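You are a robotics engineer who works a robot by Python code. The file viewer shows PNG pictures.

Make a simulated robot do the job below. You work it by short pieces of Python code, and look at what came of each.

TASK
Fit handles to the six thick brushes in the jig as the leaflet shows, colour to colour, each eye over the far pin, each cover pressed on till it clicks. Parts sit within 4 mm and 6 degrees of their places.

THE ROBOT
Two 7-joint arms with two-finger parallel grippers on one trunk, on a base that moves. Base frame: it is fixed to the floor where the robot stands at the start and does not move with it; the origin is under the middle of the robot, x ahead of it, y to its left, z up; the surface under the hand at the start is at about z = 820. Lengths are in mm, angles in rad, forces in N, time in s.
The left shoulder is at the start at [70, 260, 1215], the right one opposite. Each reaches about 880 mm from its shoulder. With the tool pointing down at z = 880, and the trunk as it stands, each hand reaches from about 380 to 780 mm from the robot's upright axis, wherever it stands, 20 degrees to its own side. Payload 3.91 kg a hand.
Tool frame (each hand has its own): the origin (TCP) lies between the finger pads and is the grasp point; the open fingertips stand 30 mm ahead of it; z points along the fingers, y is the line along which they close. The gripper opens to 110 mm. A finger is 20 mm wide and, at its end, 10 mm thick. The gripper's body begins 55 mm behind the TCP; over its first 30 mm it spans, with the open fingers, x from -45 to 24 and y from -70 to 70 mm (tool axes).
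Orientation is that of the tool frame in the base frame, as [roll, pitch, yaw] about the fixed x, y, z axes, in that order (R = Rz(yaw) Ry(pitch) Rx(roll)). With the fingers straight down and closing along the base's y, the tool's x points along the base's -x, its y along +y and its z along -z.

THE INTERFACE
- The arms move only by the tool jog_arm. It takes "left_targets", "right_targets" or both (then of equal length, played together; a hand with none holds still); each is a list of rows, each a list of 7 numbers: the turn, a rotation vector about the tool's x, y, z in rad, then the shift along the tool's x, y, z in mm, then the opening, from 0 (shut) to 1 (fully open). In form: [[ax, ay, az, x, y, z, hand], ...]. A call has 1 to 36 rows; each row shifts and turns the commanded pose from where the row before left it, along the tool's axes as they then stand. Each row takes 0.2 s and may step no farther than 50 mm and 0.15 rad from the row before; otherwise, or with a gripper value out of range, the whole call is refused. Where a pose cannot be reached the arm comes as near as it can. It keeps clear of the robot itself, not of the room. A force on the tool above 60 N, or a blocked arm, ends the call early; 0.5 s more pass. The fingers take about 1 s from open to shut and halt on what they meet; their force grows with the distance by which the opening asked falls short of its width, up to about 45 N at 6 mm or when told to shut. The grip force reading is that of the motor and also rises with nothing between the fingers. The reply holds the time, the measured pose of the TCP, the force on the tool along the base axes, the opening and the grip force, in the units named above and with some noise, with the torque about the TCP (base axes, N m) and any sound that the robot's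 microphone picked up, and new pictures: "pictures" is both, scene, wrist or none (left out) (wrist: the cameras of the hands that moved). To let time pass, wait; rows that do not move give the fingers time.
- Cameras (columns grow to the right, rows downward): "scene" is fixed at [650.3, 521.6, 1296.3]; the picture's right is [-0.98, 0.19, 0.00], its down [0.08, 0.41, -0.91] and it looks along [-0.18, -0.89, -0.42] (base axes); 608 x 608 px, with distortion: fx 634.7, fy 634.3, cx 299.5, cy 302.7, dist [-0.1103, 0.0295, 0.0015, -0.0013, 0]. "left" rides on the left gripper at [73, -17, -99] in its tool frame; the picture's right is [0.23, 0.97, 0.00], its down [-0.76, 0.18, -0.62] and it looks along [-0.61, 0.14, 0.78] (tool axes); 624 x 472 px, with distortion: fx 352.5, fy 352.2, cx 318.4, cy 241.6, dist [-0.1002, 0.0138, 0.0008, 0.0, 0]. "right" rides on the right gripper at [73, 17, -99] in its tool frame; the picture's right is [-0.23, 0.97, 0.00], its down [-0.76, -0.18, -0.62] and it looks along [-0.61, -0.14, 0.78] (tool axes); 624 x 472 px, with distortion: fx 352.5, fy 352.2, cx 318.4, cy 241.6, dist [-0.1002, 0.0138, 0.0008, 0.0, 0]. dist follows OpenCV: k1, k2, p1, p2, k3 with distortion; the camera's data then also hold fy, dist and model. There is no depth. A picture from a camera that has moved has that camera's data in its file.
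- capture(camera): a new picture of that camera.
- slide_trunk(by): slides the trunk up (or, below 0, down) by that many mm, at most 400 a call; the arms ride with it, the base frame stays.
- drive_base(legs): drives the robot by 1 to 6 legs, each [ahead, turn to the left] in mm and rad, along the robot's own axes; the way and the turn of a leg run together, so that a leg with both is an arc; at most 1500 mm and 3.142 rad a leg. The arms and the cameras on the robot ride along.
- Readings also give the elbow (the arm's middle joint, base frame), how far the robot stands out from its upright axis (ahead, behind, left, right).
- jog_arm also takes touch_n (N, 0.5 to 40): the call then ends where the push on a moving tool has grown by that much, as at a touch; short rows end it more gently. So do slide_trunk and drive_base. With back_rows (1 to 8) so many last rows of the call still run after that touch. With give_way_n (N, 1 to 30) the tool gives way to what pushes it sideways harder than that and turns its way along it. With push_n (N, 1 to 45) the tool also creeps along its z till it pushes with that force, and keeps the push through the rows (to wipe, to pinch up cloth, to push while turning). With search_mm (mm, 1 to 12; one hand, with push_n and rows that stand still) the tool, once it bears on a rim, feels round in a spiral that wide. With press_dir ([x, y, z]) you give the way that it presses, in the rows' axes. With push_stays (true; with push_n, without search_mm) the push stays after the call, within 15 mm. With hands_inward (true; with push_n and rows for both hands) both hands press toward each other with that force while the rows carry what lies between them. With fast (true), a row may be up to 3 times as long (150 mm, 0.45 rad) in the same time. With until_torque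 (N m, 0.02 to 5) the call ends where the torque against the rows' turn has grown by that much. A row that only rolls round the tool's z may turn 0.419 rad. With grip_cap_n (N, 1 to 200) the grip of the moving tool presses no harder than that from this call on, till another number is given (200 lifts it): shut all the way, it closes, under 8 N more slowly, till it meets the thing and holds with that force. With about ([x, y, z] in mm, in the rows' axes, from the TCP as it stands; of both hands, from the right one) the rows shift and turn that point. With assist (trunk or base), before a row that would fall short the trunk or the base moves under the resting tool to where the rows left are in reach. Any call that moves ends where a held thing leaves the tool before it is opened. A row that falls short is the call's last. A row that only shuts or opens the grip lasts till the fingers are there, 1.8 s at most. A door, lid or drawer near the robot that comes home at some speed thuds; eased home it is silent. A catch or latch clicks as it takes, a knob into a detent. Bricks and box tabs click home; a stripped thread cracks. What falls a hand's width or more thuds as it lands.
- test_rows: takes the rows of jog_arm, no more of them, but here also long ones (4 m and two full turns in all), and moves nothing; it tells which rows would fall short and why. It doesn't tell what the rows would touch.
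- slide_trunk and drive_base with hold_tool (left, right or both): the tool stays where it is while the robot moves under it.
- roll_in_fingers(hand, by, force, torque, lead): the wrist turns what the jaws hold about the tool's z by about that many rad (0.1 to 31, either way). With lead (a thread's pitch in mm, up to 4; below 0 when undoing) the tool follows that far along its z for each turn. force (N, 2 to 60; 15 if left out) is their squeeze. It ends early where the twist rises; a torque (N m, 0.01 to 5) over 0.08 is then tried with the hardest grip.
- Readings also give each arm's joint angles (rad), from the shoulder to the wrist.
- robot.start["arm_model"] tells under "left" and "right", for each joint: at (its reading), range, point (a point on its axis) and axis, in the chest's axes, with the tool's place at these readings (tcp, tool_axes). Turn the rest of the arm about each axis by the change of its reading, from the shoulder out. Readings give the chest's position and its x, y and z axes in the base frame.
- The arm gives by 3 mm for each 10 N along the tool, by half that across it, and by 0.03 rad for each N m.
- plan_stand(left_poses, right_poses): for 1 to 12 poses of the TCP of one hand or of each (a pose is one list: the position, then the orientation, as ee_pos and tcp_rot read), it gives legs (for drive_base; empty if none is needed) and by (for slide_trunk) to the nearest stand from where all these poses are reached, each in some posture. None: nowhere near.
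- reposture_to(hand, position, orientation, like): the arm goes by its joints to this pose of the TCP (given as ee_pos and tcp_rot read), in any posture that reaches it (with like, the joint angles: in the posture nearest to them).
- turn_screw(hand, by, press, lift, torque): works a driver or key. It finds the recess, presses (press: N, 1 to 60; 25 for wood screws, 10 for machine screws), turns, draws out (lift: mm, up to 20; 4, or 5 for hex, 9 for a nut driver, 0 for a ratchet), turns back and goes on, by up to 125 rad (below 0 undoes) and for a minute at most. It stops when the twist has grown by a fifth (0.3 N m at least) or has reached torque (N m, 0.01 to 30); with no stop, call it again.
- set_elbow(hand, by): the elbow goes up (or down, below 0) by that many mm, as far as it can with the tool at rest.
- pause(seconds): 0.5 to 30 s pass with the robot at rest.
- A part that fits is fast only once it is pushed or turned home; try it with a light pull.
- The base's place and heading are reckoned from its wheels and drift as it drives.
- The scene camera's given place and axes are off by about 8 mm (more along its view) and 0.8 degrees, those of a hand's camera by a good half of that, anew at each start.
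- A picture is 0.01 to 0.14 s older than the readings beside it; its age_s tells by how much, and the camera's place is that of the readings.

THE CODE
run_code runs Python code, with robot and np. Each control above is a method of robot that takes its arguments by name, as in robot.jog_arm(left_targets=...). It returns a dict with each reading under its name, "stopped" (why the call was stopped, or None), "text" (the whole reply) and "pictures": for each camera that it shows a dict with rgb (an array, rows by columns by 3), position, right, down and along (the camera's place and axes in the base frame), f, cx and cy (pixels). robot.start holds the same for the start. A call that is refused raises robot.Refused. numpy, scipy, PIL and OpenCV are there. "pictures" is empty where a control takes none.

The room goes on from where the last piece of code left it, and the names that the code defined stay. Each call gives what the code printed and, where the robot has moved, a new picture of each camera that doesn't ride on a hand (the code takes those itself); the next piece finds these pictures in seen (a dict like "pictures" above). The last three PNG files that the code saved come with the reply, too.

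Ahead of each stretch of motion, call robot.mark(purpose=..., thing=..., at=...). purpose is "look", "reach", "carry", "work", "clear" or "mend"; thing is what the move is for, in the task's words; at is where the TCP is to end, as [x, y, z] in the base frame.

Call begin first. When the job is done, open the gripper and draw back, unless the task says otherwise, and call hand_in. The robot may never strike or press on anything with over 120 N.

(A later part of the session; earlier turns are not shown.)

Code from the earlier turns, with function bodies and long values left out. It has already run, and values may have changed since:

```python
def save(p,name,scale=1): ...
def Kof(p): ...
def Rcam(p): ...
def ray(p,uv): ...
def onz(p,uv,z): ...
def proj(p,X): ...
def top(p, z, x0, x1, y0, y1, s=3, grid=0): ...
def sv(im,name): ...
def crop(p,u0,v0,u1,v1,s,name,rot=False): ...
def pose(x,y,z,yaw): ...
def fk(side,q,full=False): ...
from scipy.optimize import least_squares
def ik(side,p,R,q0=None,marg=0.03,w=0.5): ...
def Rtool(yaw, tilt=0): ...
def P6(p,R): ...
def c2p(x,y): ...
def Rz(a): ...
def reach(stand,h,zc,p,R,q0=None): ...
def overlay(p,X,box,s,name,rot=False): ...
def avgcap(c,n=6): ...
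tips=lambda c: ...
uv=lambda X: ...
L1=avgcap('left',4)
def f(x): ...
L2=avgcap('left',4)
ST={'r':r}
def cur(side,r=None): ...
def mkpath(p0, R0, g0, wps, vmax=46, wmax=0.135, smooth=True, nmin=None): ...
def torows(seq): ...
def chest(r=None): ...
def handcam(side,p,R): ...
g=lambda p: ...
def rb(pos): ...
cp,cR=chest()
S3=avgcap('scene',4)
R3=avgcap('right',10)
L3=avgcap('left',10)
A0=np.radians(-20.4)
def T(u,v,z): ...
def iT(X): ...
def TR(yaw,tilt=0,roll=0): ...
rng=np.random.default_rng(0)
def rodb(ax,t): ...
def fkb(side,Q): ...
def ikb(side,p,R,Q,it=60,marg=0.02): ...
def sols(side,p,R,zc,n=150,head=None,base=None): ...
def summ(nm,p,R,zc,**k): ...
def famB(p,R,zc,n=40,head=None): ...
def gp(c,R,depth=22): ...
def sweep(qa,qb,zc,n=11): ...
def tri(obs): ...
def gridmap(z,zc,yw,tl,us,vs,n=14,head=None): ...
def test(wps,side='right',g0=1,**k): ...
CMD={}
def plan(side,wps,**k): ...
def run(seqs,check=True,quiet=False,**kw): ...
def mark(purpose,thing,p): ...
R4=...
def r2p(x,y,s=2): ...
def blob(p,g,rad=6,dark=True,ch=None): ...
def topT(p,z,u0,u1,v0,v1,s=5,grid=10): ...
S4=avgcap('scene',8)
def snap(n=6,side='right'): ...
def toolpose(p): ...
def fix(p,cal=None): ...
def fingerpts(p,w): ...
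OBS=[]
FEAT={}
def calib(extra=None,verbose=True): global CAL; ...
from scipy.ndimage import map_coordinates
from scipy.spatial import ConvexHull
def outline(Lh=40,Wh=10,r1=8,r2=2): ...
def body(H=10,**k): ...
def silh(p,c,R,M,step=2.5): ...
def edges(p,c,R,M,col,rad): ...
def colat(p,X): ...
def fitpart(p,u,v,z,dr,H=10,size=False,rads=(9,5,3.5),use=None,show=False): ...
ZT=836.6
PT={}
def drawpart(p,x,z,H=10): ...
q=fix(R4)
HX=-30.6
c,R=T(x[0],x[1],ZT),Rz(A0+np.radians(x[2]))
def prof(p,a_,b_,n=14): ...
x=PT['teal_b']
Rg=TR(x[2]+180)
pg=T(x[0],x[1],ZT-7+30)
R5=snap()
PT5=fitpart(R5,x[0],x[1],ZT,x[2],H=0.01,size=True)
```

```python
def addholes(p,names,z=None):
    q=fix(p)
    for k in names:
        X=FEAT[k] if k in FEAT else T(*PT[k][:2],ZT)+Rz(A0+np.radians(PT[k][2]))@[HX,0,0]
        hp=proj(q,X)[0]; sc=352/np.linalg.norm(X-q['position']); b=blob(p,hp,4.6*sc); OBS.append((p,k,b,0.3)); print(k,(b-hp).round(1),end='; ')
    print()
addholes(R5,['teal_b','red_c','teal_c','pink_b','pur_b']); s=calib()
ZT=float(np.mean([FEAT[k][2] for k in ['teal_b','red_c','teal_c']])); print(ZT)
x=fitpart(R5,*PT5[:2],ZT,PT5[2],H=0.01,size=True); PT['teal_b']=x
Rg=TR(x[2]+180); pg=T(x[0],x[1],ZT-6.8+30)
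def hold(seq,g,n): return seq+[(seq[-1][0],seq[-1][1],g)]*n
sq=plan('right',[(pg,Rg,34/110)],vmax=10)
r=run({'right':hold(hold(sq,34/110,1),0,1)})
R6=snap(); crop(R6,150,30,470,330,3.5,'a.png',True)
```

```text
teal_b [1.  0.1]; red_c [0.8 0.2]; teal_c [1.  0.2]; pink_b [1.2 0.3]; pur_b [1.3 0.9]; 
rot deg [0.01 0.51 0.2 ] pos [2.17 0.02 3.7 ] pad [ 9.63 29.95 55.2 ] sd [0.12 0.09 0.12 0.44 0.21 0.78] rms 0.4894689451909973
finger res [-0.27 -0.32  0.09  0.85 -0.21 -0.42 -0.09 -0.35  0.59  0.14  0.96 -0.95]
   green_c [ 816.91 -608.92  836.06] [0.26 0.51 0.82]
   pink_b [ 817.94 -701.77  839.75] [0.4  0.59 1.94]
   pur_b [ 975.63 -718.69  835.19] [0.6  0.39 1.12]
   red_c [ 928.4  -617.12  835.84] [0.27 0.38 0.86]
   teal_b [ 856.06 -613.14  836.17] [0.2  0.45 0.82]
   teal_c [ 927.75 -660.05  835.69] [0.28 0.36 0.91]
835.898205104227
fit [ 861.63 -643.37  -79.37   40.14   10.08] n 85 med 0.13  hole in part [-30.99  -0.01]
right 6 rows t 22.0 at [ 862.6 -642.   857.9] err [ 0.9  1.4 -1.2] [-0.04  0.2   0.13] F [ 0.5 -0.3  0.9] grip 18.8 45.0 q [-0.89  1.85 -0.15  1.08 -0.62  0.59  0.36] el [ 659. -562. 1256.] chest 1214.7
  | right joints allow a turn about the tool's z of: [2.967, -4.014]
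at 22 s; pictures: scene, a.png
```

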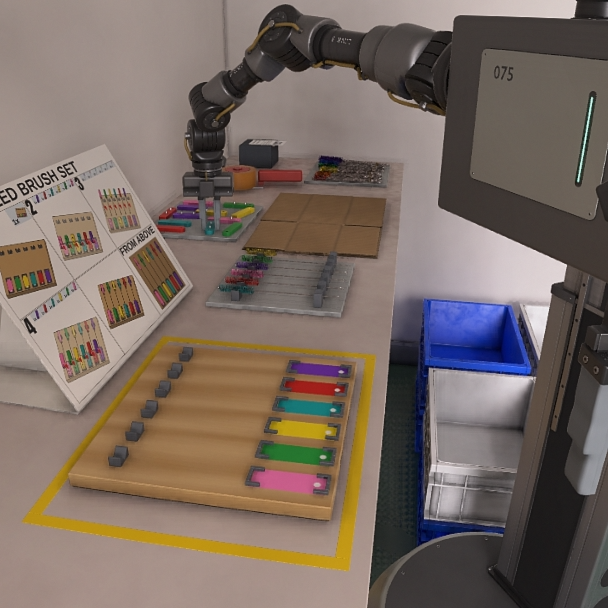

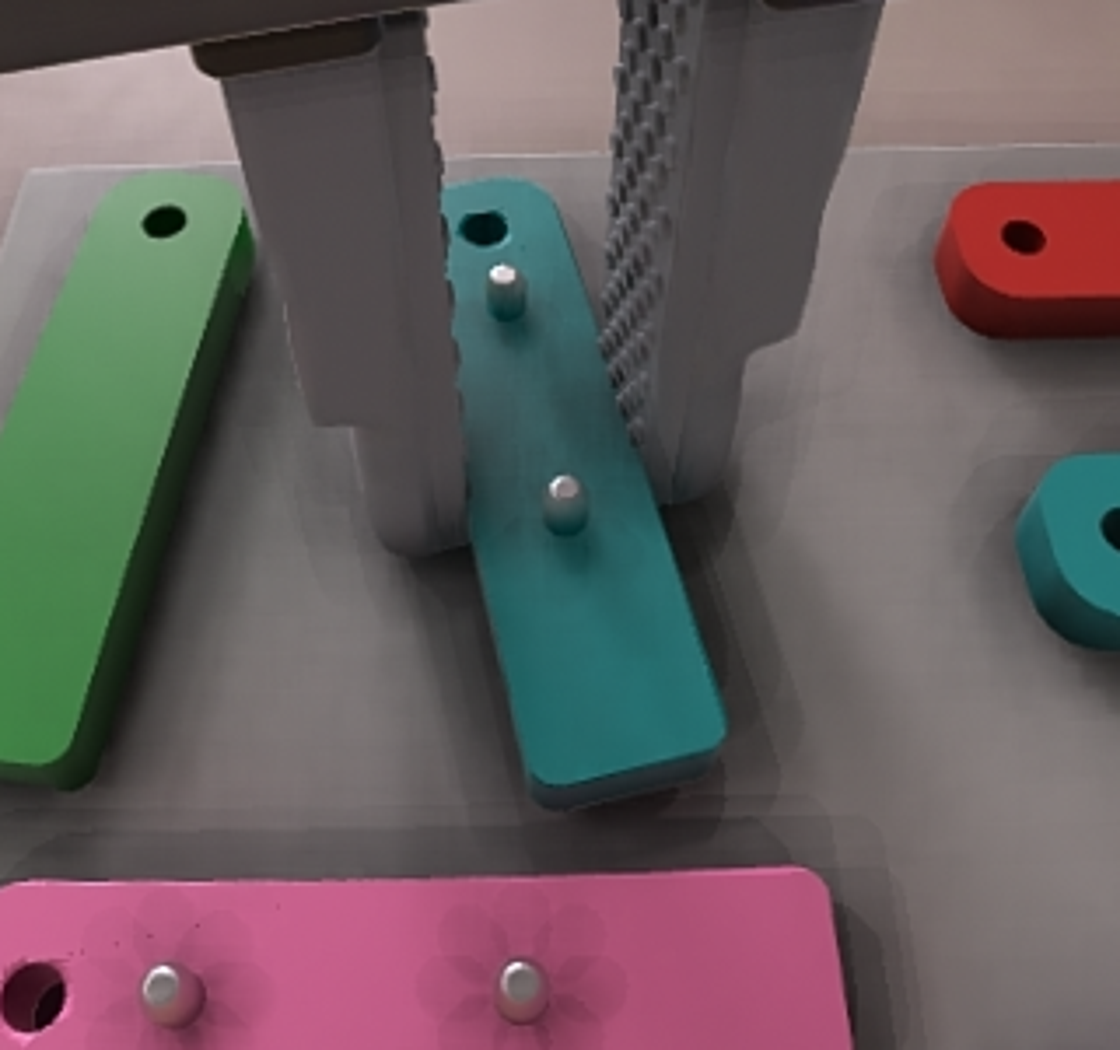

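```python
def inhand(p,x,z):
    t,Rt=toolpose(p); c,R=T(x[0],x[1],z),Rz(A0+np.radians(x[2]))
    ci,Ri=Rt.T@(c-t),Rt.T@R
    print('in hand',ci,'x-axis',Ri[:,0].round(4),'z',Ri[:,2].round(4)); return ci,Ri
x=fitpart(R6,*PT['teal_b'][:2],ZT,PT['teal_b'][2],H=0.01,size=False,use=lambda m:(m[:,0]>14)|(m[:,1]>5)&(m[:,0]<-12))
HELD=inhand(R6,x,ZT)
# jig height from the left and the scene camera
for k,g_ in enumerate([(317.5,484.5),(323,457),(328.5,432),(333,410),(337.5,390),(341.5,372)]):
    bs=blob(S3,g_,4,dark=False); bl=blob(L3,r2p(*[(473.5,491),(523,543),(578.5,601),(641,665),(711,736),(788.5,814)][k]),6,dark=False)
    X,e=tri([(S3,bs),(L3,bl)]); print(iT(X),e)
pj=T(523.5,46,845+31+35)
for zc_,um in [(925,730),(915,730),(925,700),(905,730),(915,760)]:
    sq=plan('right',[(pg+[0,0,35],None,None,18),(T(790,-590,zc_),TR(120),0),(T(um,-330,zc_),TR(150),0),(T(um-90,-100,zc_),TR(170),0),(pj,TR(179),0)])
    print(zc_,um,len(sq)-1,robot.test_rows(right_targets=torows(sq))['text'])
```

```text
fit [ 864.9  -643.1   -79.29   40.     10.  ] n 49 med 0.16  hole in part [-30.82  -0.32]
in hand [ 0.45 -0.19 22.53] x-axis [ 1.  0. -0.] z [-0.  0. -1.]
[494.65 190.25 840.27] [array([-0.3, -0.1]), array([ 0.2, -0.2])]
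[494.48 142.47 840.1 ] [array([-0.3, -0.1]), array([ 0.2, -0.2])]
[494.4   94.89 839.7 ] [array([-0.3, -0.1]), array([ 0.3, -0.3])]
[494.16  47.03 839.78] [array([-0.3, -0.1]), array([ 0.3, -0.3])]
[494.03  -0.8  839.61] [array([-0.4, -0.2]), array([ 0.5, -0.4])]
[493.86 -48.59 839.72] [array([-0.4, -0.2]), array([ 0.5, -0.5])]
925 730 23 right hand would fall short: row 17, 18, 19, 20, 21, 22, 23 (row 17: joint 1, 2 at its end (1 is at the shoulder); short by 6.0 mm and 0.0 rad; another posture of the arm reaches the last pose; with assist the robot looks for a place from which the rows are in reach)
915 730 23 right hand would fall short: row 17, 18, 19, 20, 21, 22, 23 (row 17: joint 1, 2 at its end (1 is at the shoulder); short by 12.0 mm and 0.017 rad; another posture of the arm reaches the last pose; with assist the robot looks for a place from which the rows are in reach)
925 700 22 right hand would fall short: row 17, 18, 19, 20, 21, 22 (row 17: joint 1, 2 at its end (1 is at the shoulder); short by 22.0 mm and 0.035 rad; another posture of the arm reaches the last pose; with assist the robot looks for a place from which the rows are in reach)
905 730 23 right hand would fall short: row 17, 18, 19, 20, 21, 22, 23 (row 17: joint 1, 2 at its end (1 is at the shoulder); short by 21.0 mm and 0.035 rad; another posture of the arm reaches the last pose; with assist the robot looks for a place from which the rows are in reach)
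915 760 23 right hand would fall short: row 18, 19, 20, 21, 22, 23 (row 18: joint 1, 2 at its end (1 is at the shoulder); short by 40.0 mm and 0.052 rad; another posture of the arm reaches the last pose; with assist the robot looks for a place from which the rows are in reach)
at 22 s; pictures: scene
```

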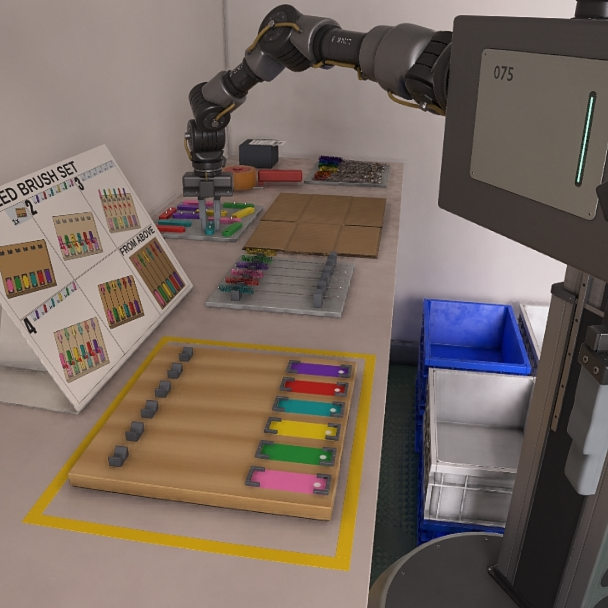

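```python
print(iT(toolpose(R6)[0]), iT(toolpose(snap(3))[0]), iT(toolpose(R5)[0]),iT(toolpose(R4)[0]))
for zc_ in [925,905]:
 for (u1,v1),(u2,v2),(u3,v3) in [((740,-600),(730,-300),(640,-100)),((700,-600),(700,-380),(680,-200)),((800,-560),(790,-430),(700,-220)),((840,-560),(780,-380),(680,-180))]:
  for y1,tl in [(120,0),(150,0),(170,-10)]:
    sq=plan('right',[(pg+[0,0,35],None,None,18),(T(u1,v1,zc_),TR(y1,tl),0),(T(u2,v2,zc_),TR((y1+180)/2,tl),0),(T(u3,v3,zc_),TR(178,tl/2),0),(pj,TR(179),0)])
    t=robot.test_rows(right_targets=torows(sq))['text']
    print(zc_,(u1,v1),y1,tl,len(sq)-1,t[:110])
```

```text
[ 864.69 -642.73  858.43] [ 864.69 -642.73  858.43] [ 862.7  -643.15  887.43] [ 863.82 -664.02  964.28]
925 (740, -600) 120 0 23 right hand would fall short: row 17, 18, 19, 20, 21, 22, 23 (row 17: joint 1, 2 at its end (1 is at the should
925 (740, -600) 150 0 27 right hand would fall short: row 22, 23, 24, 25, 26, 27 (row 22: joint 1, 2 at its end (1 is at the shoulder);
925 (740, -600) 170 -10 30 right hand would fall short: row 24, 25, 26, 27, 28, 29, 30 (row 24: joint 1, 2 at its end (1 is at the should
925 (700, -600) 120 0 23 right hand would fall short: row 18, 19, 20, 21, 22, 23 (row 18: joint 1, 2 at its end (1 is at the shoulder);
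925 (700, -600) 150 0 26 right hand would fall short: row 21, 22, 23, 24, 25, 26 (row 21: joint 1, 2 at its end (1 is at the shoulder);
925 (700, -600) 170 -10 29 right hand would fall short: row 24, 25, 26, 27, 28, 29 (row 24: joint 1, 2 at its end (1 is at the shoulder);
925 (800, -560) 120 0 22 right hand would fall short: row 17, 18, 19, 20, 21, 22 (row 17: joint 1, 2 at its end (1 is at the shoulder);
925 (800, -560) 150 0 25 right hand would fall short: row 20, 21, 22, 23, 24, 25 (row 20: joint 1, 2 at its end (1 is at the shoulder);
925 (800, -560) 170 -10 28 right hand would fall short: row 23, 24, 25, 26, 27, 28 (row 23: joint 1, 2 at its end (1 is at the shoulder);
925 (840, -560) 120 0 22 right hand would fall short: row 17, 18, 19, 20, 21, 22 (row 17: joint 1, 2 at its end (1 is at the shoulder);
925 (840, -560) 150 0 26 right hand would fall short: row 21, 22, 23, 24, 25, 26 (row 21: joint 1, 2 at its end (1 is at the shoulder);
925 (840, -560) 170 -10 29 right hand would fall short: row 24, 25, 26, 27, 28, 29 (row 24: joint 1, 2 at its end (1 is at the shoulder);
905 (740, -600) 120 0 23 right hand would fall short: row 17, 18, 19, 20, 21, 22, 23 (row 17: joint 1, 2 at its end (1 is at the should
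905 (740, -600) 150 0 27 right hand would fall short: row 21, 22, 23, 24, 25, 26, 27 (row 21: joint 1, 2 at its end (1 is at the should
905 (740, -600) 170 -10 30 right hand would fall short: row 24, 25, 26, 27, 28, 29, 30 (row 24: joint 1, 2 at its end (1 is at the should
905 (700, -600) 120 0 23 right hand would fall short: row 18, 19, 20, 21, 22, 23 (row 18: joint 1, 2 at its end (1 is at the shoulder);
905 (700, -600) 150 0 26 right hand would fall short: row 21, 22, 23, 24, 25, 26 (row 21: joint 1, 2 at its end (1 is at the shoulder);
905 (700, -600) 170 -10 29 right hand would fall short: row 23, 24, 25, 26, 27, 28, 29 (row 23: joint 1, 2 at its end (1 is at the should
905 (800, -560) 120 0 22 right hand would fall short: row 17, 18, 19, 20, 21, 22 (row 17: joint 1, 2 at its end (1 is at the shoulder);
905 (800, -560) 150 0 25 right hand would fall short: row 20, 21, 22, 23, 24, 25 (row 20: joint 1, 2 at its end (1 is at the shoulder);
905 (800, -560) 170 -10 28 right hand would fall short: row 23, 24, 25, 26, 27, 28 (row 23: joint 1, 2 at its end (1 is at the shoulder);
905 (840, -560) 120 0 22 right hand would fall short: row 17, 18, 19, 20, 21, 22 (row 17: joint 1, 2 at its end (1 is at the shoulder);
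905 (840, -560) 150 0 26 right hand would fall short: row 21, 22, 23, 24, 25, 26 (row 21: joint 1, 2 at its end (1 is at the shoulder);
905 (840, -560) 170 -10 29 right hand would fall short: row 24, 25, 26, 27, 28, 29 (row 24: joint 1, 2 at its end (1 is at the shoulder);
at 22 s; pictures: scene
```

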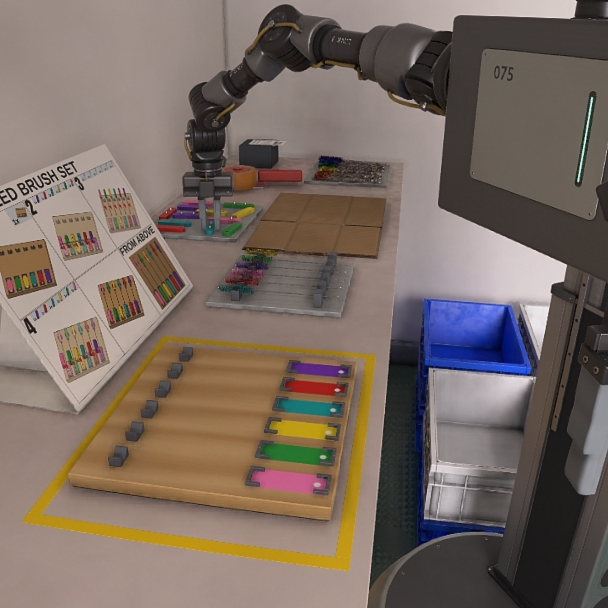

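```python
q=fix(R6)
for k in ['red_c','teal_c','green_c']:
    hp=proj(q,FEAT[k])[0]; b=blob(R6,hp,4.6*352/np.linalg.norm(FEAT[k]-q['position'])); print(k,iT(onz(q,b,FEAT[k][2])[0]-FEAT[k]))
rr=robot.capture(camera='right'); print(rr['text'], {k:v for k,v in rr['pictures']['right'].items() if k!='rgb'})
q_now=np.array(ST['r']['right_joint angles'])
pl=pg+[0,0,80]
Ql,e,_=ikb('right',cR.T@(pl-cp),cR.T@Rg,q_now[None]+0.0); qa=Ql[0]; print(qa,e)
for (u,v,z),yw in [((800,-540,935),125),((760,-450,935),140),((720,-300,935),155),((523,46,930),179)]:
    Q,em=famB(T(u,v,z),TR(yw),1214.7,80); Q=Q[Q[:,5]>-1]; print((u,v,z),yw,len(Q),em)
    if len(Q):
        Q=Q[np.argsort(Q[:,0])]; print(Q[::max(1,len(Q)//4)])
        qb=Q[len(Q)//2]; print('->',qb); sweep(qa,qb,1214.7,9)
```

```text
red_c [ 0.32 -0.37  0.  ]
teal_c [ 0.46 -0.12  0.  ]
green_c [ 0.43 -0.79  0.  ]
taken {'position': array([ 557.6, -973.2,  957.3]), 'right': array([-0.92,  0.39,  0.  ]), 'down': array([0.3 , 0.72, 0.62]), 'along': array([ 0.24,  0.58, -0.78]), 'f': 352.5, 'cx': 318.4, 'cy': 241.6, 'fy': 352.2, 'dist': array([-0.1 ,  0.01,  0.  ,  0.  ,  0.  ]), 'model': 'radial', 'age_s': 0.037}
[-0.44  1.9  -0.39  1.15 -0.86  0.59  0.23] [0.]
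(800, -540, 935) 125 50 1.32854781347279e-13
[[ 0.91  1.68 -1.07  1.62 -1.42  0.06 -0.05]
 [ 1.03  1.67 -1.16  1.61 -1.44  0.05 -0.05]
 [ 1.06  1.67 -1.18  1.61 -1.45  0.04 -0.05]
 [ 1.06  1.67 -1.19  1.61 -1.45  0.04 -0.05]
 [ 1.06  1.67 -1.19  1.61 -1.45  0.04 -0.05]]
-> [ 1.06  1.67 -1.18  1.61 -1.45  0.04 -0.05]
  tcp [ 862. -643.  940.] z [-0. -0. -1.] cam [ 862. -735. 1045.] el [ 638. -574. 1302.]
  tcp [ 846. -645.  941.] z [ 0.  0. -1.] cam [ 846. -737. 1046.] el [ 622. -590. 1302.]
  tcp [ 831. -641.  939.] z [-0.    0.01 -1.  ] cam [ 832. -734. 1043.] el [ 608. -604. 1297.]
  tcp [ 818. -632.  934.] z [-0.01  0.02 -1.  ] cam [ 823. -726. 1037.] el [ 596. -615. 1289.]
  tcp [ 808. -618.  929.] z [-0.02  0.03 -1.  ] cam [ 818. -712. 1032.] el [ 588. -624. 1278.]
  tcp [ 801. -601.  926.] z [-0.03  0.03 -1.  ] cam [ 817. -695. 1028.] el [ 582. -630. 1265.]
  tcp [ 797. -581.  925.] z [-0.03  0.03 -1.  ] cam [ 821. -674. 1027.] el [ 580. -633. 1252.]
  tcp [ 797. -561.  928.] z [-0.02  0.02 -1.  ] cam [ 828. -649. 1030.] el [ 582. -634. 1240.]
  tcp [ 800. -540.  935.] z [-0. -0. -1.] cam [ 838. -623. 1040.] el [ 586. -632. 1230.]
(760, -450, 935) 140 0 34.461169581608885
(720, -300, 935) 155 77 1.257991946074819e-13
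[[ 1.76  1.27 -1.87  2.23 -1.45 -0.03  0.42]
 [ 1.93  1.25 -2.08  2.23 -1.36 -0.02  0.42]
 [ 2.1   1.21 -2.34  2.23 -1.25 -0.01  0.42]
 [ 2.19  1.17 -2.47  2.23 -1.18 -0.01  0.43]
 [ 2.24  1.15 -2.55  2.23 -1.14 -0.01  0.43]]
-> [ 2.1   1.21 -2.34  2.23 -1.25 -0.01  0.42]
  tcp [ 862. -643.  940.] z [-0. -0. -1.] cam [ 862. -735. 1045.] el [ 638. -574. 1302.]
  tcp [ 812. -632.  903.] z [-0.06  0.07 -1.  ] cam [ 813. -731. 1001.] el [ 612. -605. 1283.]
  tcp [ 773. -587.  861.] z [-0.12  0.16 -0.98] cam [ 782. -694.  950.] el [ 598. -621. 1252.]
  tcp [ 745. -518.  831.] z [-0.19  0.23 -0.95] cam [ 768. -631.  909.] el [ 599. -623. 1220.]
  tcp [ 727. -443.  820.] z [-0.25  0.26 -0.93] cam [ 768. -556.  891.] el [ 613. -611. 1194.]
  tcp [ 716. -375.  830.] z [-0.27  0.24 -0.93] cam [ 775. -481.  898.] el [ 637. -589. 1185.]
  tcp [ 710. -326.  855.] z [-0.24  0.18 -0.95] cam [ 784. -418.  929.] el [ 662. -562. 1196.]
  tcp [ 712. -301.  891.] z [-0.15  0.09 -0.98] cam [ 791. -374.  979.] el [ 682. -538. 1227.]
  tcp [ 720. -300.  935.] z [-0. -0. -1.] cam [ 794. -353. 1040.] el [ 688. -520. 1275.]
(523, 46, 930) 179 75 6.122670896152882e-14
[[ 1.61  0.12 -1.69  2.03 -1.45 -0.01  0.96]
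 [ 1.76  0.09 -1.89  2.04 -1.21  0.03  0.99]
 [ 1.88  0.04 -2.05  2.05 -1.03  0.07  1.01]
 [ 1.99 -0.03 -2.2   2.06 -0.83  0.1   1.05]
 [ 2.17 -0.2  -2.48  2.08 -0.43  0.13  1.12]]
-> [ 1.88  0.04 -2.05  2.05 -1.02  0.07  1.01]
  tcp [ 862. -643.  940.] z [-0. -0. -1.] cam [ 862. -735. 1045.] el [ 638. -574. 1302.]
  tcp [ 791. -598.  835.] z [-0.1   0.21 -0.97] cam [ 788. -708.  920.] el [ 611. -613. 1229.]
  tcp [ 741. -471.  752.] z [-0.22  0.41 -0.89] cam [ 747. -597.  811.] el [ 610. -606. 1144.]
  tcp [ 702. -303.  723.] z [-0.36  0.53 -0.77] cam [ 728. -436.  756.] el [ 635. -553. 1075.]
  tcp [ 655. -141.  751.] z [-0.5   0.53 -0.68] cam [ 712. -267.  765.] el [ 676. -467. 1042.]
  tcp [597. -21. 809.] z [-0.59  0.43 -0.69] cam [ 686. -127.  820.] el [ 715. -361. 1058.]
  tcp [540.  42. 865.] z [-0.56  0.26 -0.79] cam [653. -34. 894.] el [ 734. -256. 1120.]
  tcp [508.  58. 902.] z [-0.36  0.1  -0.93] cam [624.  14. 966.] el [ 719. -165. 1213.]
  tcp [523.  46. 930.] z [-0. -0. -1.] cam [ 613.   27. 1035.] el [ 665.  -99. 1316.]
at 22 s; pictures: none, as the robot has not moved
```

```python
for a1,a2 in [((1025,343),(490,630)),((956,376),(568,616)),((769,470),(783,577)),((711,498),(850,564))]:
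    X,e=tri([(L1,np.array(a1)/2-0.25),(L2,r2p(*a2))]); print('eye',iT(X),e)
X,e=tri([(S3,(219,289.5)),(fix(R3),r2p(570,779))]); print('tip',iT(X),e)
overlay(S4,None,(200,240,360,320),8,'a.png')
import time
t0=time.time(); good=[]
for i in range(40):
    z1=rng.uniform(897,912); u1=rng.uniform(700,810); v1=rng.uniform(-680,-560); u2=rng.uniform(690,770); tl=rng.choice([0,-5,-10,-15]); y1=rng.uniform(110,150)
    wps=[(pg+[0,0,30],None,None,18),(T(u1,v1,z1),TR(y1,tl),0),(T(u2,-330,z1+3),TR(170,tl),0),(T(640,-120,z1+10),TR(178,tl/2),0),(pj,TR(179),0)]
    sq=plan('right',wps); t=robot.test_rows(right_targets=torows(sq))['text']
    if 'every' in t: good.append(wps); print('OK',np.round([z1,u1,v1,u2,tl,y1]),len(sq)-1)
print(len(good),time.time()-t0)
```

```text
eye [ 518.13 -282.18  851.6 ] [array([-0.1,  0.2]), array([ 0.2, -0.1])]
eye [ 517.26 -320.89  851.69] [array([-0.5,  0.8]), array([ 0.7, -0.6])]
eye [ 513.17 -432.98  856.17] [array([-0.2,  0.6]), array([ 0.4, -0.5])]
eye [ 513.65 -471.55  854.29] [array([-0.2,  0.4]), array([ 0.3, -0.4])]
tip [ 734.74 -278.37  849.37] [array([-0.7, -0.1]), array([ 0.2, -1.3])]
0 19.426697254180908
at 22 s; pictures: scene, a.png
```

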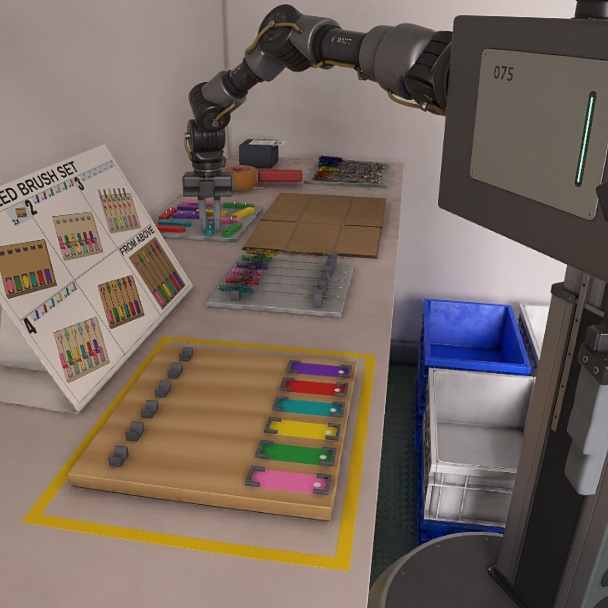

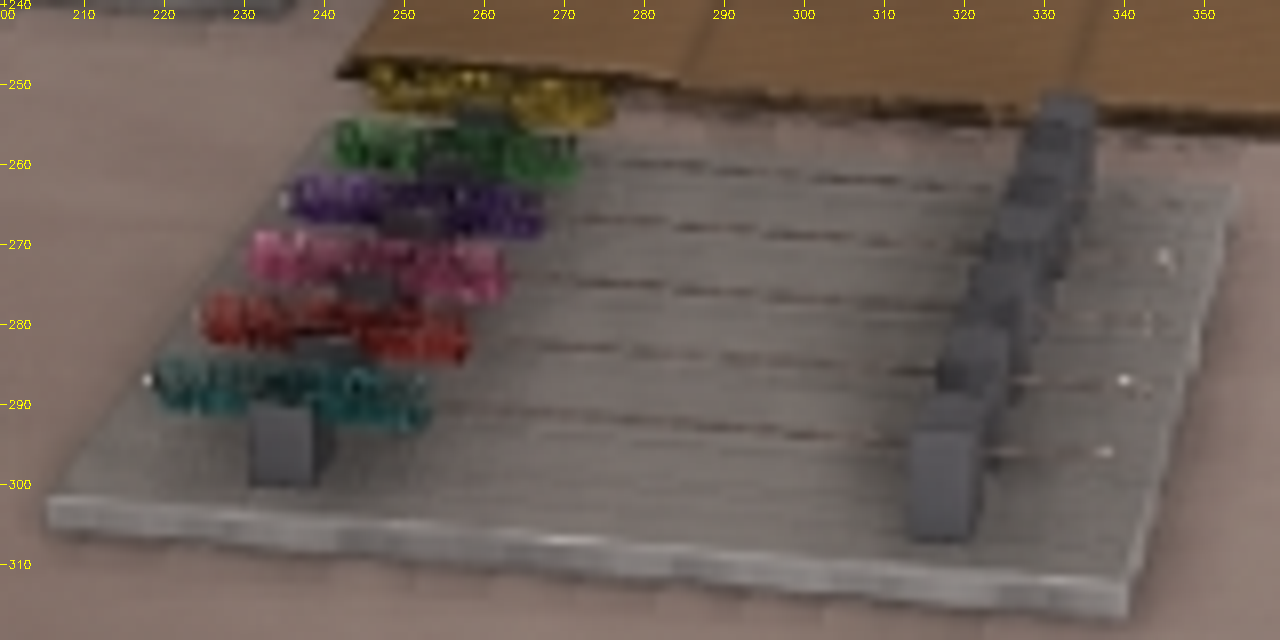

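```python
pl=T(858,-640,920); Rl=TR(102)
Ql,e,_=ikb('right',cR.T@(pl-cp),cR.T@Rl,q_now[None]+0.0); qa=Ql[0]; print(qa,e)
for (u,v,z),yw,tl in [((800,-590,920),120,0),((800,-560,915),125,0),((820,-560,915),125,0),((820,-520,912),130,0)]:
    Q,em=famB(T(u,v,z),TR(yw,tl),1214.7,150); Q=Q[Q[:,5]>-1]; print((u,v,z),yw,len(Q),em)
    if len(Q):
        Q=Q[np.argsort(Q[:,0])]; print(Q[[0,-1]])
        qb=Q[np.argmin(abs(Q[:,0]-1.75))]; print('->',qb); sweep(qa,qb,1214.7,7)
```

```text
[-0.47  1.87 -0.38  1.17 -0.83  0.56  0.23] [0.]
(800, -590, 920) 120 128 7.299670603865445e-14
[[ 1.02  1.71 -1.26  1.48 -1.35  0.09 -0.12]
 [ 1.48  1.7  -1.61  1.46 -1.45  0.03 -0.16]]
-> [ 1.48  1.7  -1.61  1.46 -1.45  0.03 -0.16]
  tcp [ 858. -640.  921.] z [-0. -0. -1.] cam [ 860. -732. 1026.] el [ 639. -577. 1292.]
  tcp [ 840. -658.  934.] z [ 0.02 -0.02 -1.  ] cam [ 838. -748. 1040.] el [ 613. -600. 1296.]
  tcp [ 821. -664.  934.] z [ 0.03 -0.01 -1.  ] cam [ 819. -754. 1040.] el [ 592. -619. 1288.]
  tcp [ 805. -657.  927.] z [ 0.02 -0.   -1.  ] cam [ 808. -748. 1033.] el [ 576. -633. 1272.]
  tcp [ 796. -640.  919.] z [ 0.    0.01 -1.  ] cam [ 806. -732. 1023.] el [ 568. -642. 1252.]
  tcp [ 794. -616.  915.] z [-0.01  0.01 -1.  ] cam [ 814. -707. 1019.] el [ 567. -644. 1232.]
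  tcp [ 800. -590.  920.] z [-0. -0. -1.] cam [ 830. -676. 1025.] el [ 573. -640. 1215.]
(800, -560, 915) 125 133 1.1064111368181394e-13
[[ 0.81  1.7  -1.08  1.57 -1.31  0.09 -0.1 ]
 [ 1.57  1.68 -1.69  1.54 -1.45  0.   -0.14]]
-> [ 1.57  1.68 -1.69  1.54 -1.45  0.   -0.14]
  tcp [ 858. -640.  921.] z [-0. -0. -1.] cam [ 860. -732. 1026.] el [ 639. -577. 1292.]
  tcp [ 837. -655.  930.] z [ 0.02 -0.01 -1.  ] cam [ 836. -746. 1036.] el [ 612. -601. 1295.]
  tcp [ 815. -656.  926.] z [ 0.01 -0.   -1.  ] cam [ 816. -748. 1032.] el [ 590. -621. 1285.]
  tcp [ 799. -643.  916.] z [-0.    0.01 -1.  ] cam [ 805. -736. 1020.] el [ 576. -635. 1266.]
  tcp [ 791. -619.  908.] z [-0.02  0.02 -1.  ] cam [ 807. -712. 1010.] el [ 570. -641. 1245.]
  tcp [ 792. -590.  906.] z [-0.02  0.02 -1.  ] cam [ 819. -680. 1008.] el [ 572. -641. 1225.]
  tcp [ 800. -560.  915.] z [-0. -0. -1.] cam [ 838. -643. 1020.] el [ 580. -636. 1211.]
(820, -560, 915) 125 107 1.1188438603654374e-13
[[ 0.95  1.63 -1.14  1.46 -1.39  0.06 -0.17]
 [ 1.58  1.63 -1.71  1.44 -1.45  0.02 -0.19]]
-> [ 1.58  1.63 -1.71  1.44 -1.45  0.02 -0.19]
  tcp [ 858. -640.  921.] z [-0. -0. -1.] cam [ 860. -732. 1026.] el [ 639. -577. 1292.]
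  tcp [ 837. -659.  928.] z [ 0.02 -0.01 -1.  ] cam [ 835. -750. 1034.] el [ 612. -602. 1291.]
  tcp [ 817. -661.  921.] z [ 0.01  0.   -1.  ] cam [ 817. -753. 1026.] el [ 592. -621. 1278.]
  tcp [ 804. -647.  909.] z [-0.    0.02 -1.  ] cam [ 810. -740. 1012.] el [ 580. -633. 1258.]
  tcp [ 801. -621.  899.] z [-0.02  0.03 -1.  ] cam [ 816. -715. 1001.] el [ 578. -636. 1236.]
  tcp [ 807. -589.  900.] z [-0.02  0.03 -1.  ] cam [ 834. -681. 1002.] el [ 585. -633. 1219.]
  tcp [ 820. -560.  915.] z [-0. -0. -1.] cam [ 858. -643. 1020.] el [ 596. -624. 1211.]
(820, -520, 912) 130 134 1.0338253427166803e-13
[[ 1.16  1.59 -1.3   1.54 -1.42  0.01 -0.14]
 [ 2.    1.59 -2.12  1.54 -1.45 -0.   -0.14]]
-> [ 1.74  1.59 -1.87  1.54 -1.44  0.   -0.14]
  tcp [ 858. -640.  921.] z [-0. -0. -1.] cam [ 860. -732. 1026.] el [ 639. -577. 1292.]
  tcp [ 831. -656.  922.] z [ 0.01  0.   -1.  ] cam [ 830. -748. 1027.] el [ 610. -604. 1289.]
  tcp [ 808. -651.  909.] z [-0.01  0.02 -1.  ] cam [ 810. -745. 1012.] el [ 590. -624. 1272.]
  tcp [ 795. -627.  893.] z [-0.03  0.05 -1.  ] cam [ 805. -723.  993.] el [ 581. -634. 1249.]
  tcp [ 794. -590.  884.] z [-0.04  0.06 -1.  ] cam [ 816. -687.  982.] el [ 583. -634. 1226.]
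  tcp [ 803. -552.  889.] z [-0.04  0.05 -1.  ] cam [ 838. -643.  989.] el [ 594. -626. 1212.]
  tcp [ 820. -520.  912.] z [-0. -0. -1.] cam [ 865. -600. 1017.] el [ 608. -615. 1210.]
at 22 s; pictures: none, as the robot has not moved
```

```python
def sync(r,g=None):
    global cp,cR
    ST['r']=r; cp,cR=chest(r)
    for s_ in('left','right'): CMD[s_]=cur(s_,r)+(CMD[s_][2],)
    pm,Rm=cur('right'); print('t',r['time'],'at',iT(pm).round(1),'z',iT(Rm[:,2]),'F',iT(r['right_contact_force']).round(1),'grip',r['right_grip_width'],'q',np.array(r['right_joint angles']),'el',iT(r['right_elbow']).round(),'chest',cp[2],r['stopped'])
pj=T(525,47,840+31.5+35)
mark('carry','teal handle half with pins',T(525,47,871.5))
r=robot.slide_trunk(by=40); sync(r)
qa=np.array(r['right_joint angles'])
pm_,Rm_=T(805,-560,925),TR(125)
Q,em=famB(pm_,Rm_,cp[2],150); Q=Q[Q[:,5]>-1]; Q=Q[np.argsort(Q[:,0])]; print(Q[[0,-1]])
qb=Q[np.argmin(abs(Q[:,0]-1.7))]; print(qb); sweep(qa,qb,cp[2],9)
```

```text
t 23.1 at [ 863.1 -641.9  897.5] z [-0.  0. -1.] F [ 0.6 -0.3 -0.7] grip 18.8 q [-0.89  1.85 -0.17  1.09 -0.6   0.59  0.37] el [ 658. -566. 1293.] chest 1255.2 None
[[ 1.03  1.65 -1.34  1.52 -1.26  0.06 -0.12]
 [ 2.26  1.69 -2.38  1.48 -1.45 -0.06 -0.19]]
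[ 1.7   1.65 -1.92  1.5  -1.35  0.01 -0.16]
  tcp [ 863. -643.  898.] z [-0.01 -0.   -1.  ] cam [ 864. -734. 1004.] el [ 660. -563. 1295.]
  tcp [ 855. -663.  924.] z [ 0.03 -0.03 -1.  ] cam [ 850. -751. 1031.] el [ 640. -582. 1312.]
  tcp [ 838. -675.  935.] z [ 0.04 -0.04 -1.  ] cam [ 831. -762. 1044.] el [ 619. -601. 1317.]
  tcp [ 820. -677.  935.] z [ 0.04 -0.04 -1.  ] cam [ 814. -764. 1043.] el [ 599. -617. 1312.]
  tcp [ 805. -666.  927.] z [ 0.03 -0.02 -1.  ] cam [ 804. -756. 1034.] el [ 585. -630. 1300.]
  tcp [ 796. -646.  918.] z [ 0.01 -0.   -1.  ] cam [ 802. -737. 1023.] el [ 577. -637. 1284.]
  tcp [ 793. -618.  912.] z [-0.01  0.01 -1.  ] cam [ 809. -710. 1016.] el [ 576. -639. 1267.]
  tcp [ 796. -588.  914.] z [-0.01  0.02 -1.  ] cam [ 823. -678. 1017.] el [ 580. -637. 1253.]
  tcp [ 805. -560.  925.] z [-0. -0. -1.] cam [ 843. -644. 1030.] el [ 588. -631. 1244.]
at 23 s; pictures: scene
```

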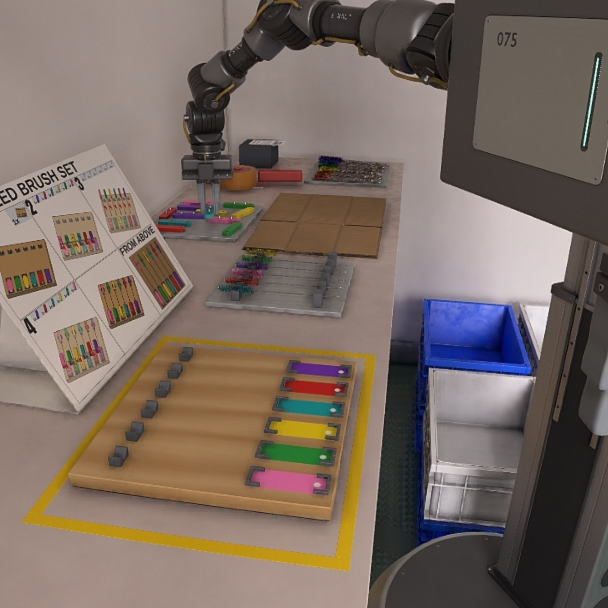

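```python
r=robot.reposture_to(hand='right',position=[float(x) for x in pm_],orientation=P6(pm_,Rm_)[3:],like=[float(x) for x in qb]); sync(r)
CMD['right']=(pm_,Rm_,0.0)
wps=[(T(745,-340,920),TR(155),0),(T(650,-120,922),TR(175),0),(pj,TR(179),0)]
sq=plan('right',wps); print(len(sq)-1,robot.test_rows(right_targets=torows(sq))['text'])
```

```text
t 28.3 at [ 805.4 -560.3  924.5] z [ 0. -0. -1.] F [ 1.2 -1.2 -0.2] grip 18.8 q [ 1.54  1.65 -1.78  1.51 -1.33  0.02 -0.15] el [ 586. -630. 1246.] chest 1254.7 None
17 every row is in reach
at 28 s; pictures: scene
```

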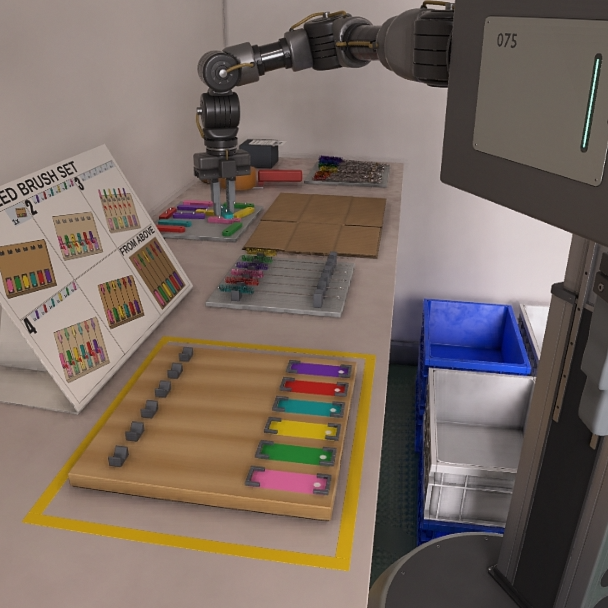

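```python
R7=snap()
r=run({'right':sq})
R8=snap(); crop(R8,0,0,624,472,2,'a.png',True); crop(R7,0,0,624,472,2,'b.png',True)
print(iT(toolpose(R8)[0]))
```

```text
right 17 rows t 32.3 at [526.6  48.6 906.3] err [ 1.6  1.6 -0.2] [-0.09  0.12  0.03] F [-0.4 -0.6  0.1] grip 18.8 45.4 q [ 1.58  0.08 -1.92  1.94 -1.24 -0.11  0.89] el [ 685. -104. 1250.] chest 1256.3
  | right joints allow a turn about the tool's z of: [2.094, -4.014]
[526.26  48.34 906.05]
at 32 s; pictures: scene, a.png, b.png
```

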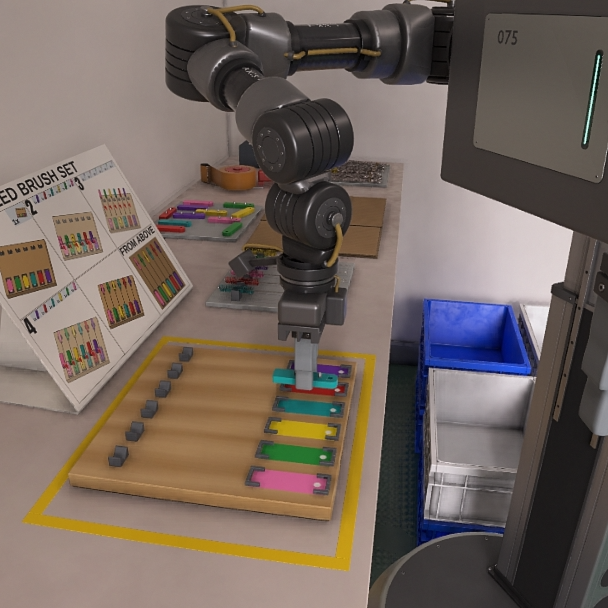

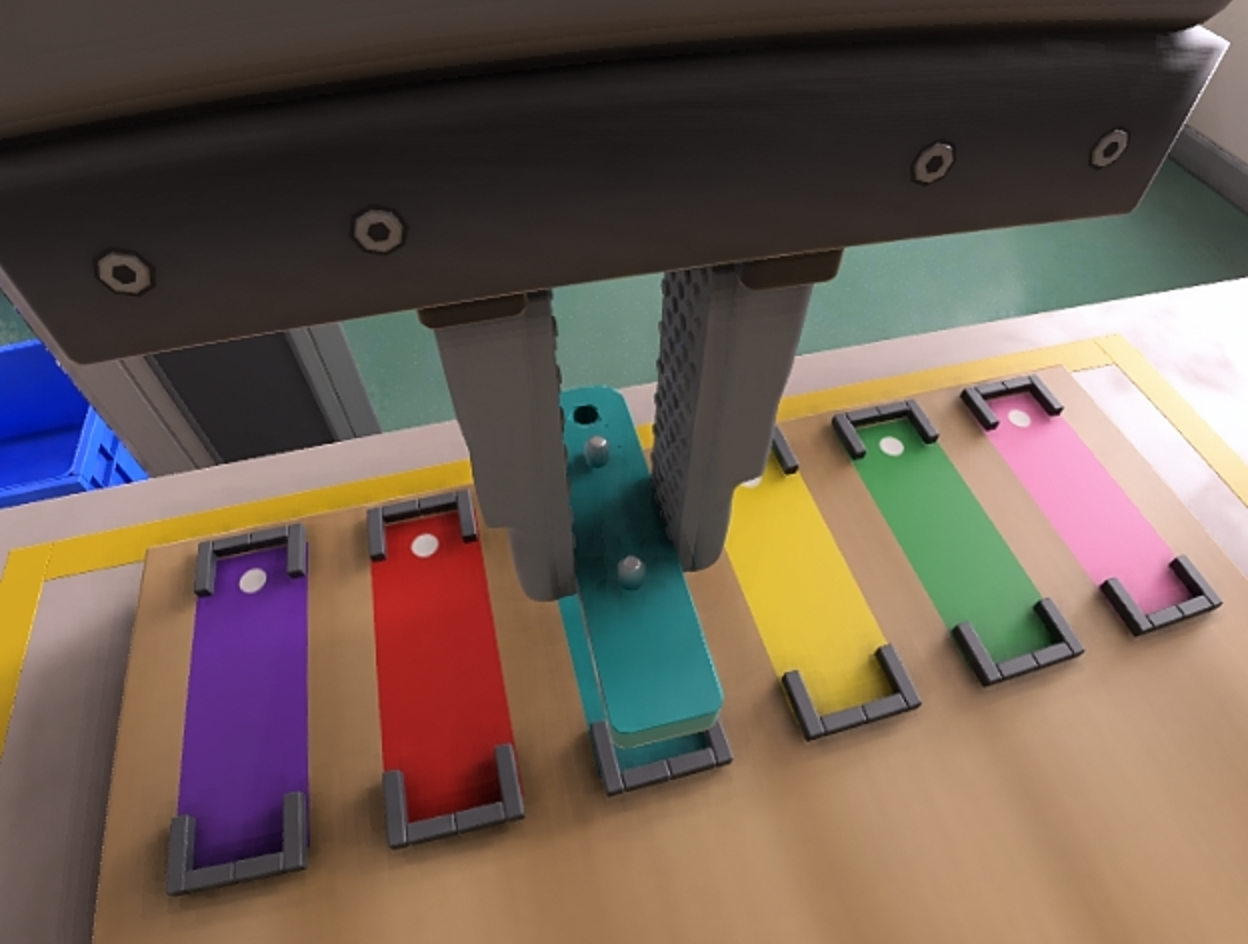

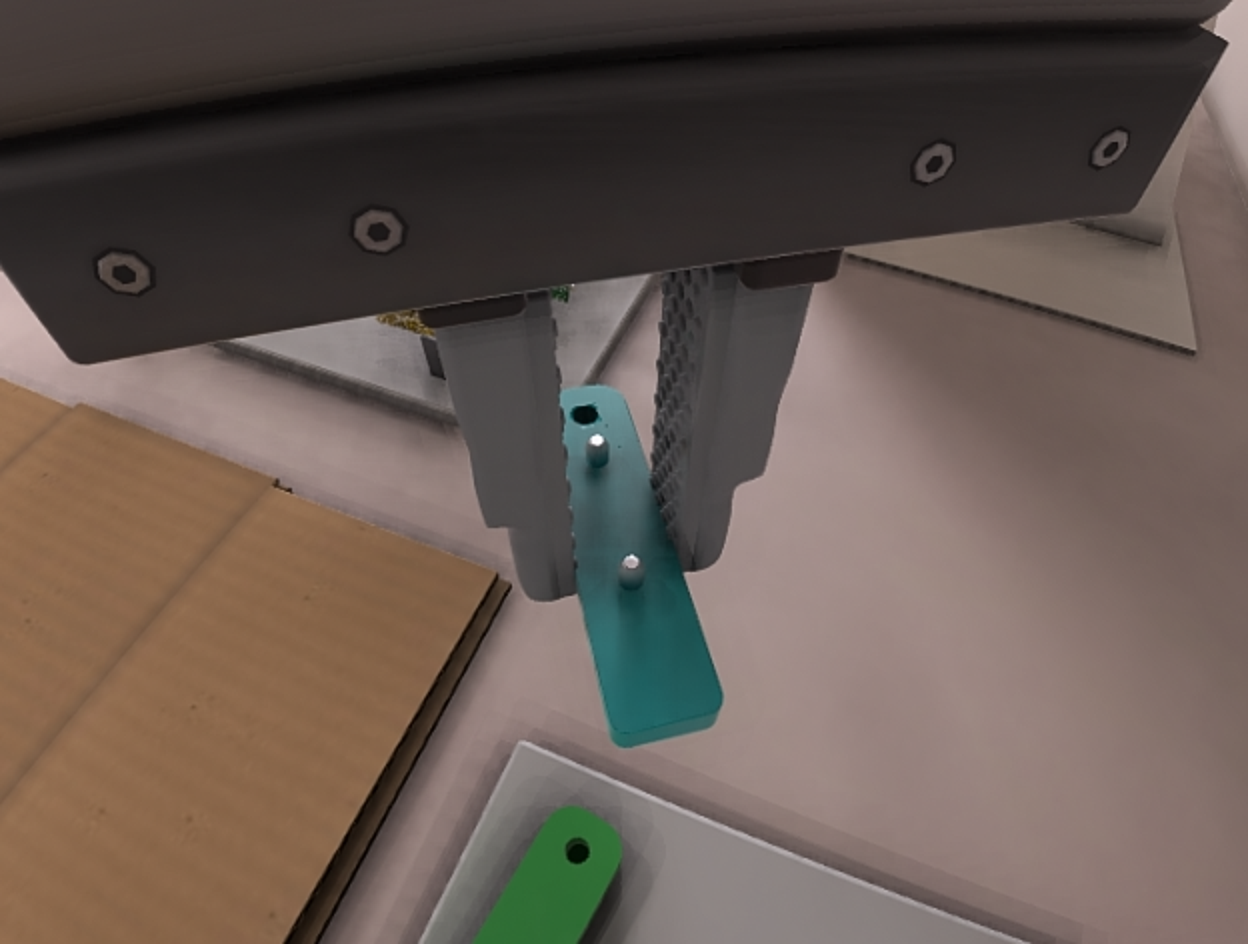

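```python
addholes(R7,['green_c']); addholes(R6,['red_c','teal_c','green_c']); s=calib()
q=fix(R8)
D8={k:blob(R8,r2p(*v),10,dark=False) for k,v in {'pur':(253,580),'red':(425,545),'green':(891,446),'pink':(1019,418)}.items()}
for z in [838,840,842]:
    X=iT(onz(q,np.array(list(D8.values())),z)); print(z,X[:,:2].tolist(),np.linalg.norm(X[0]-X[3])/5)
sv(topT(q,840,470,580,-80,215,4.5),'a.png')
sv(np.vstack([topT(q,845,545,575,-75,75,9),topT(q,845,478,508,-75,75,9)]),'b.png')
```

```text
green_c [3.6 0.1]; 
red_c [-0.9 -0.6]; teal_c [-1.2 -0.2]; green_c [-0.7 -1.2]; 
rot deg [ 0.13  0.55 -0.09] pos [3.62 0.14 0.94] pad [ 9.82 29.98 56.2 ] sd [0.09 0.07 0.07 0.31 0.2  0.6 ] rms 0.9868166874222143
finger res [ 0.77 -1.16  0.76  0.17  0.06  0.92 -0.1   0.92  0.3  -0.18  0.02 -1.75]
   green_c [ 816.8  -610.92  837.85] [0.14 0.26 0.63]
   pink_b [ 818.28 -703.7   841.95] [0.36 0.48 1.88]
   pur_b [ 976.46 -719.96  837.78] [0.56 0.29 0.99]
   red_c [ 928.68 -618.59  838.33] [0.25 0.28 0.69]
   teal_b [ 856.12 -614.95  838.63] [0.18 0.31 0.69]
   teal_c [ 928.16 -661.61  838.56] [0.26 0.25 0.71]
838 [[491.625223953009, -44.75830747204812], [491.3383025146913, 2.8583583043822665], [490.50302131285605, 145.4402421687747], [490.2393803172152, 192.7378311520182]] 47.50003638900695
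840 [[492.96497579157364, -43.85813723627643], [492.68151230929067, 3.1846559925204314], [491.85629785495803, 144.0481534977371], [491.595834241172, 190.77571542334954]] 46.92756945015759
842 [[494.30472763013825, -42.95796700050471], [494.0247221038901, 3.510953680658568], [493.20957439705995, 142.65606482669946], [492.952288165129, 188.813599694681]] 46.35510251130826
at 32 s; pictures: a.png, b.png
```

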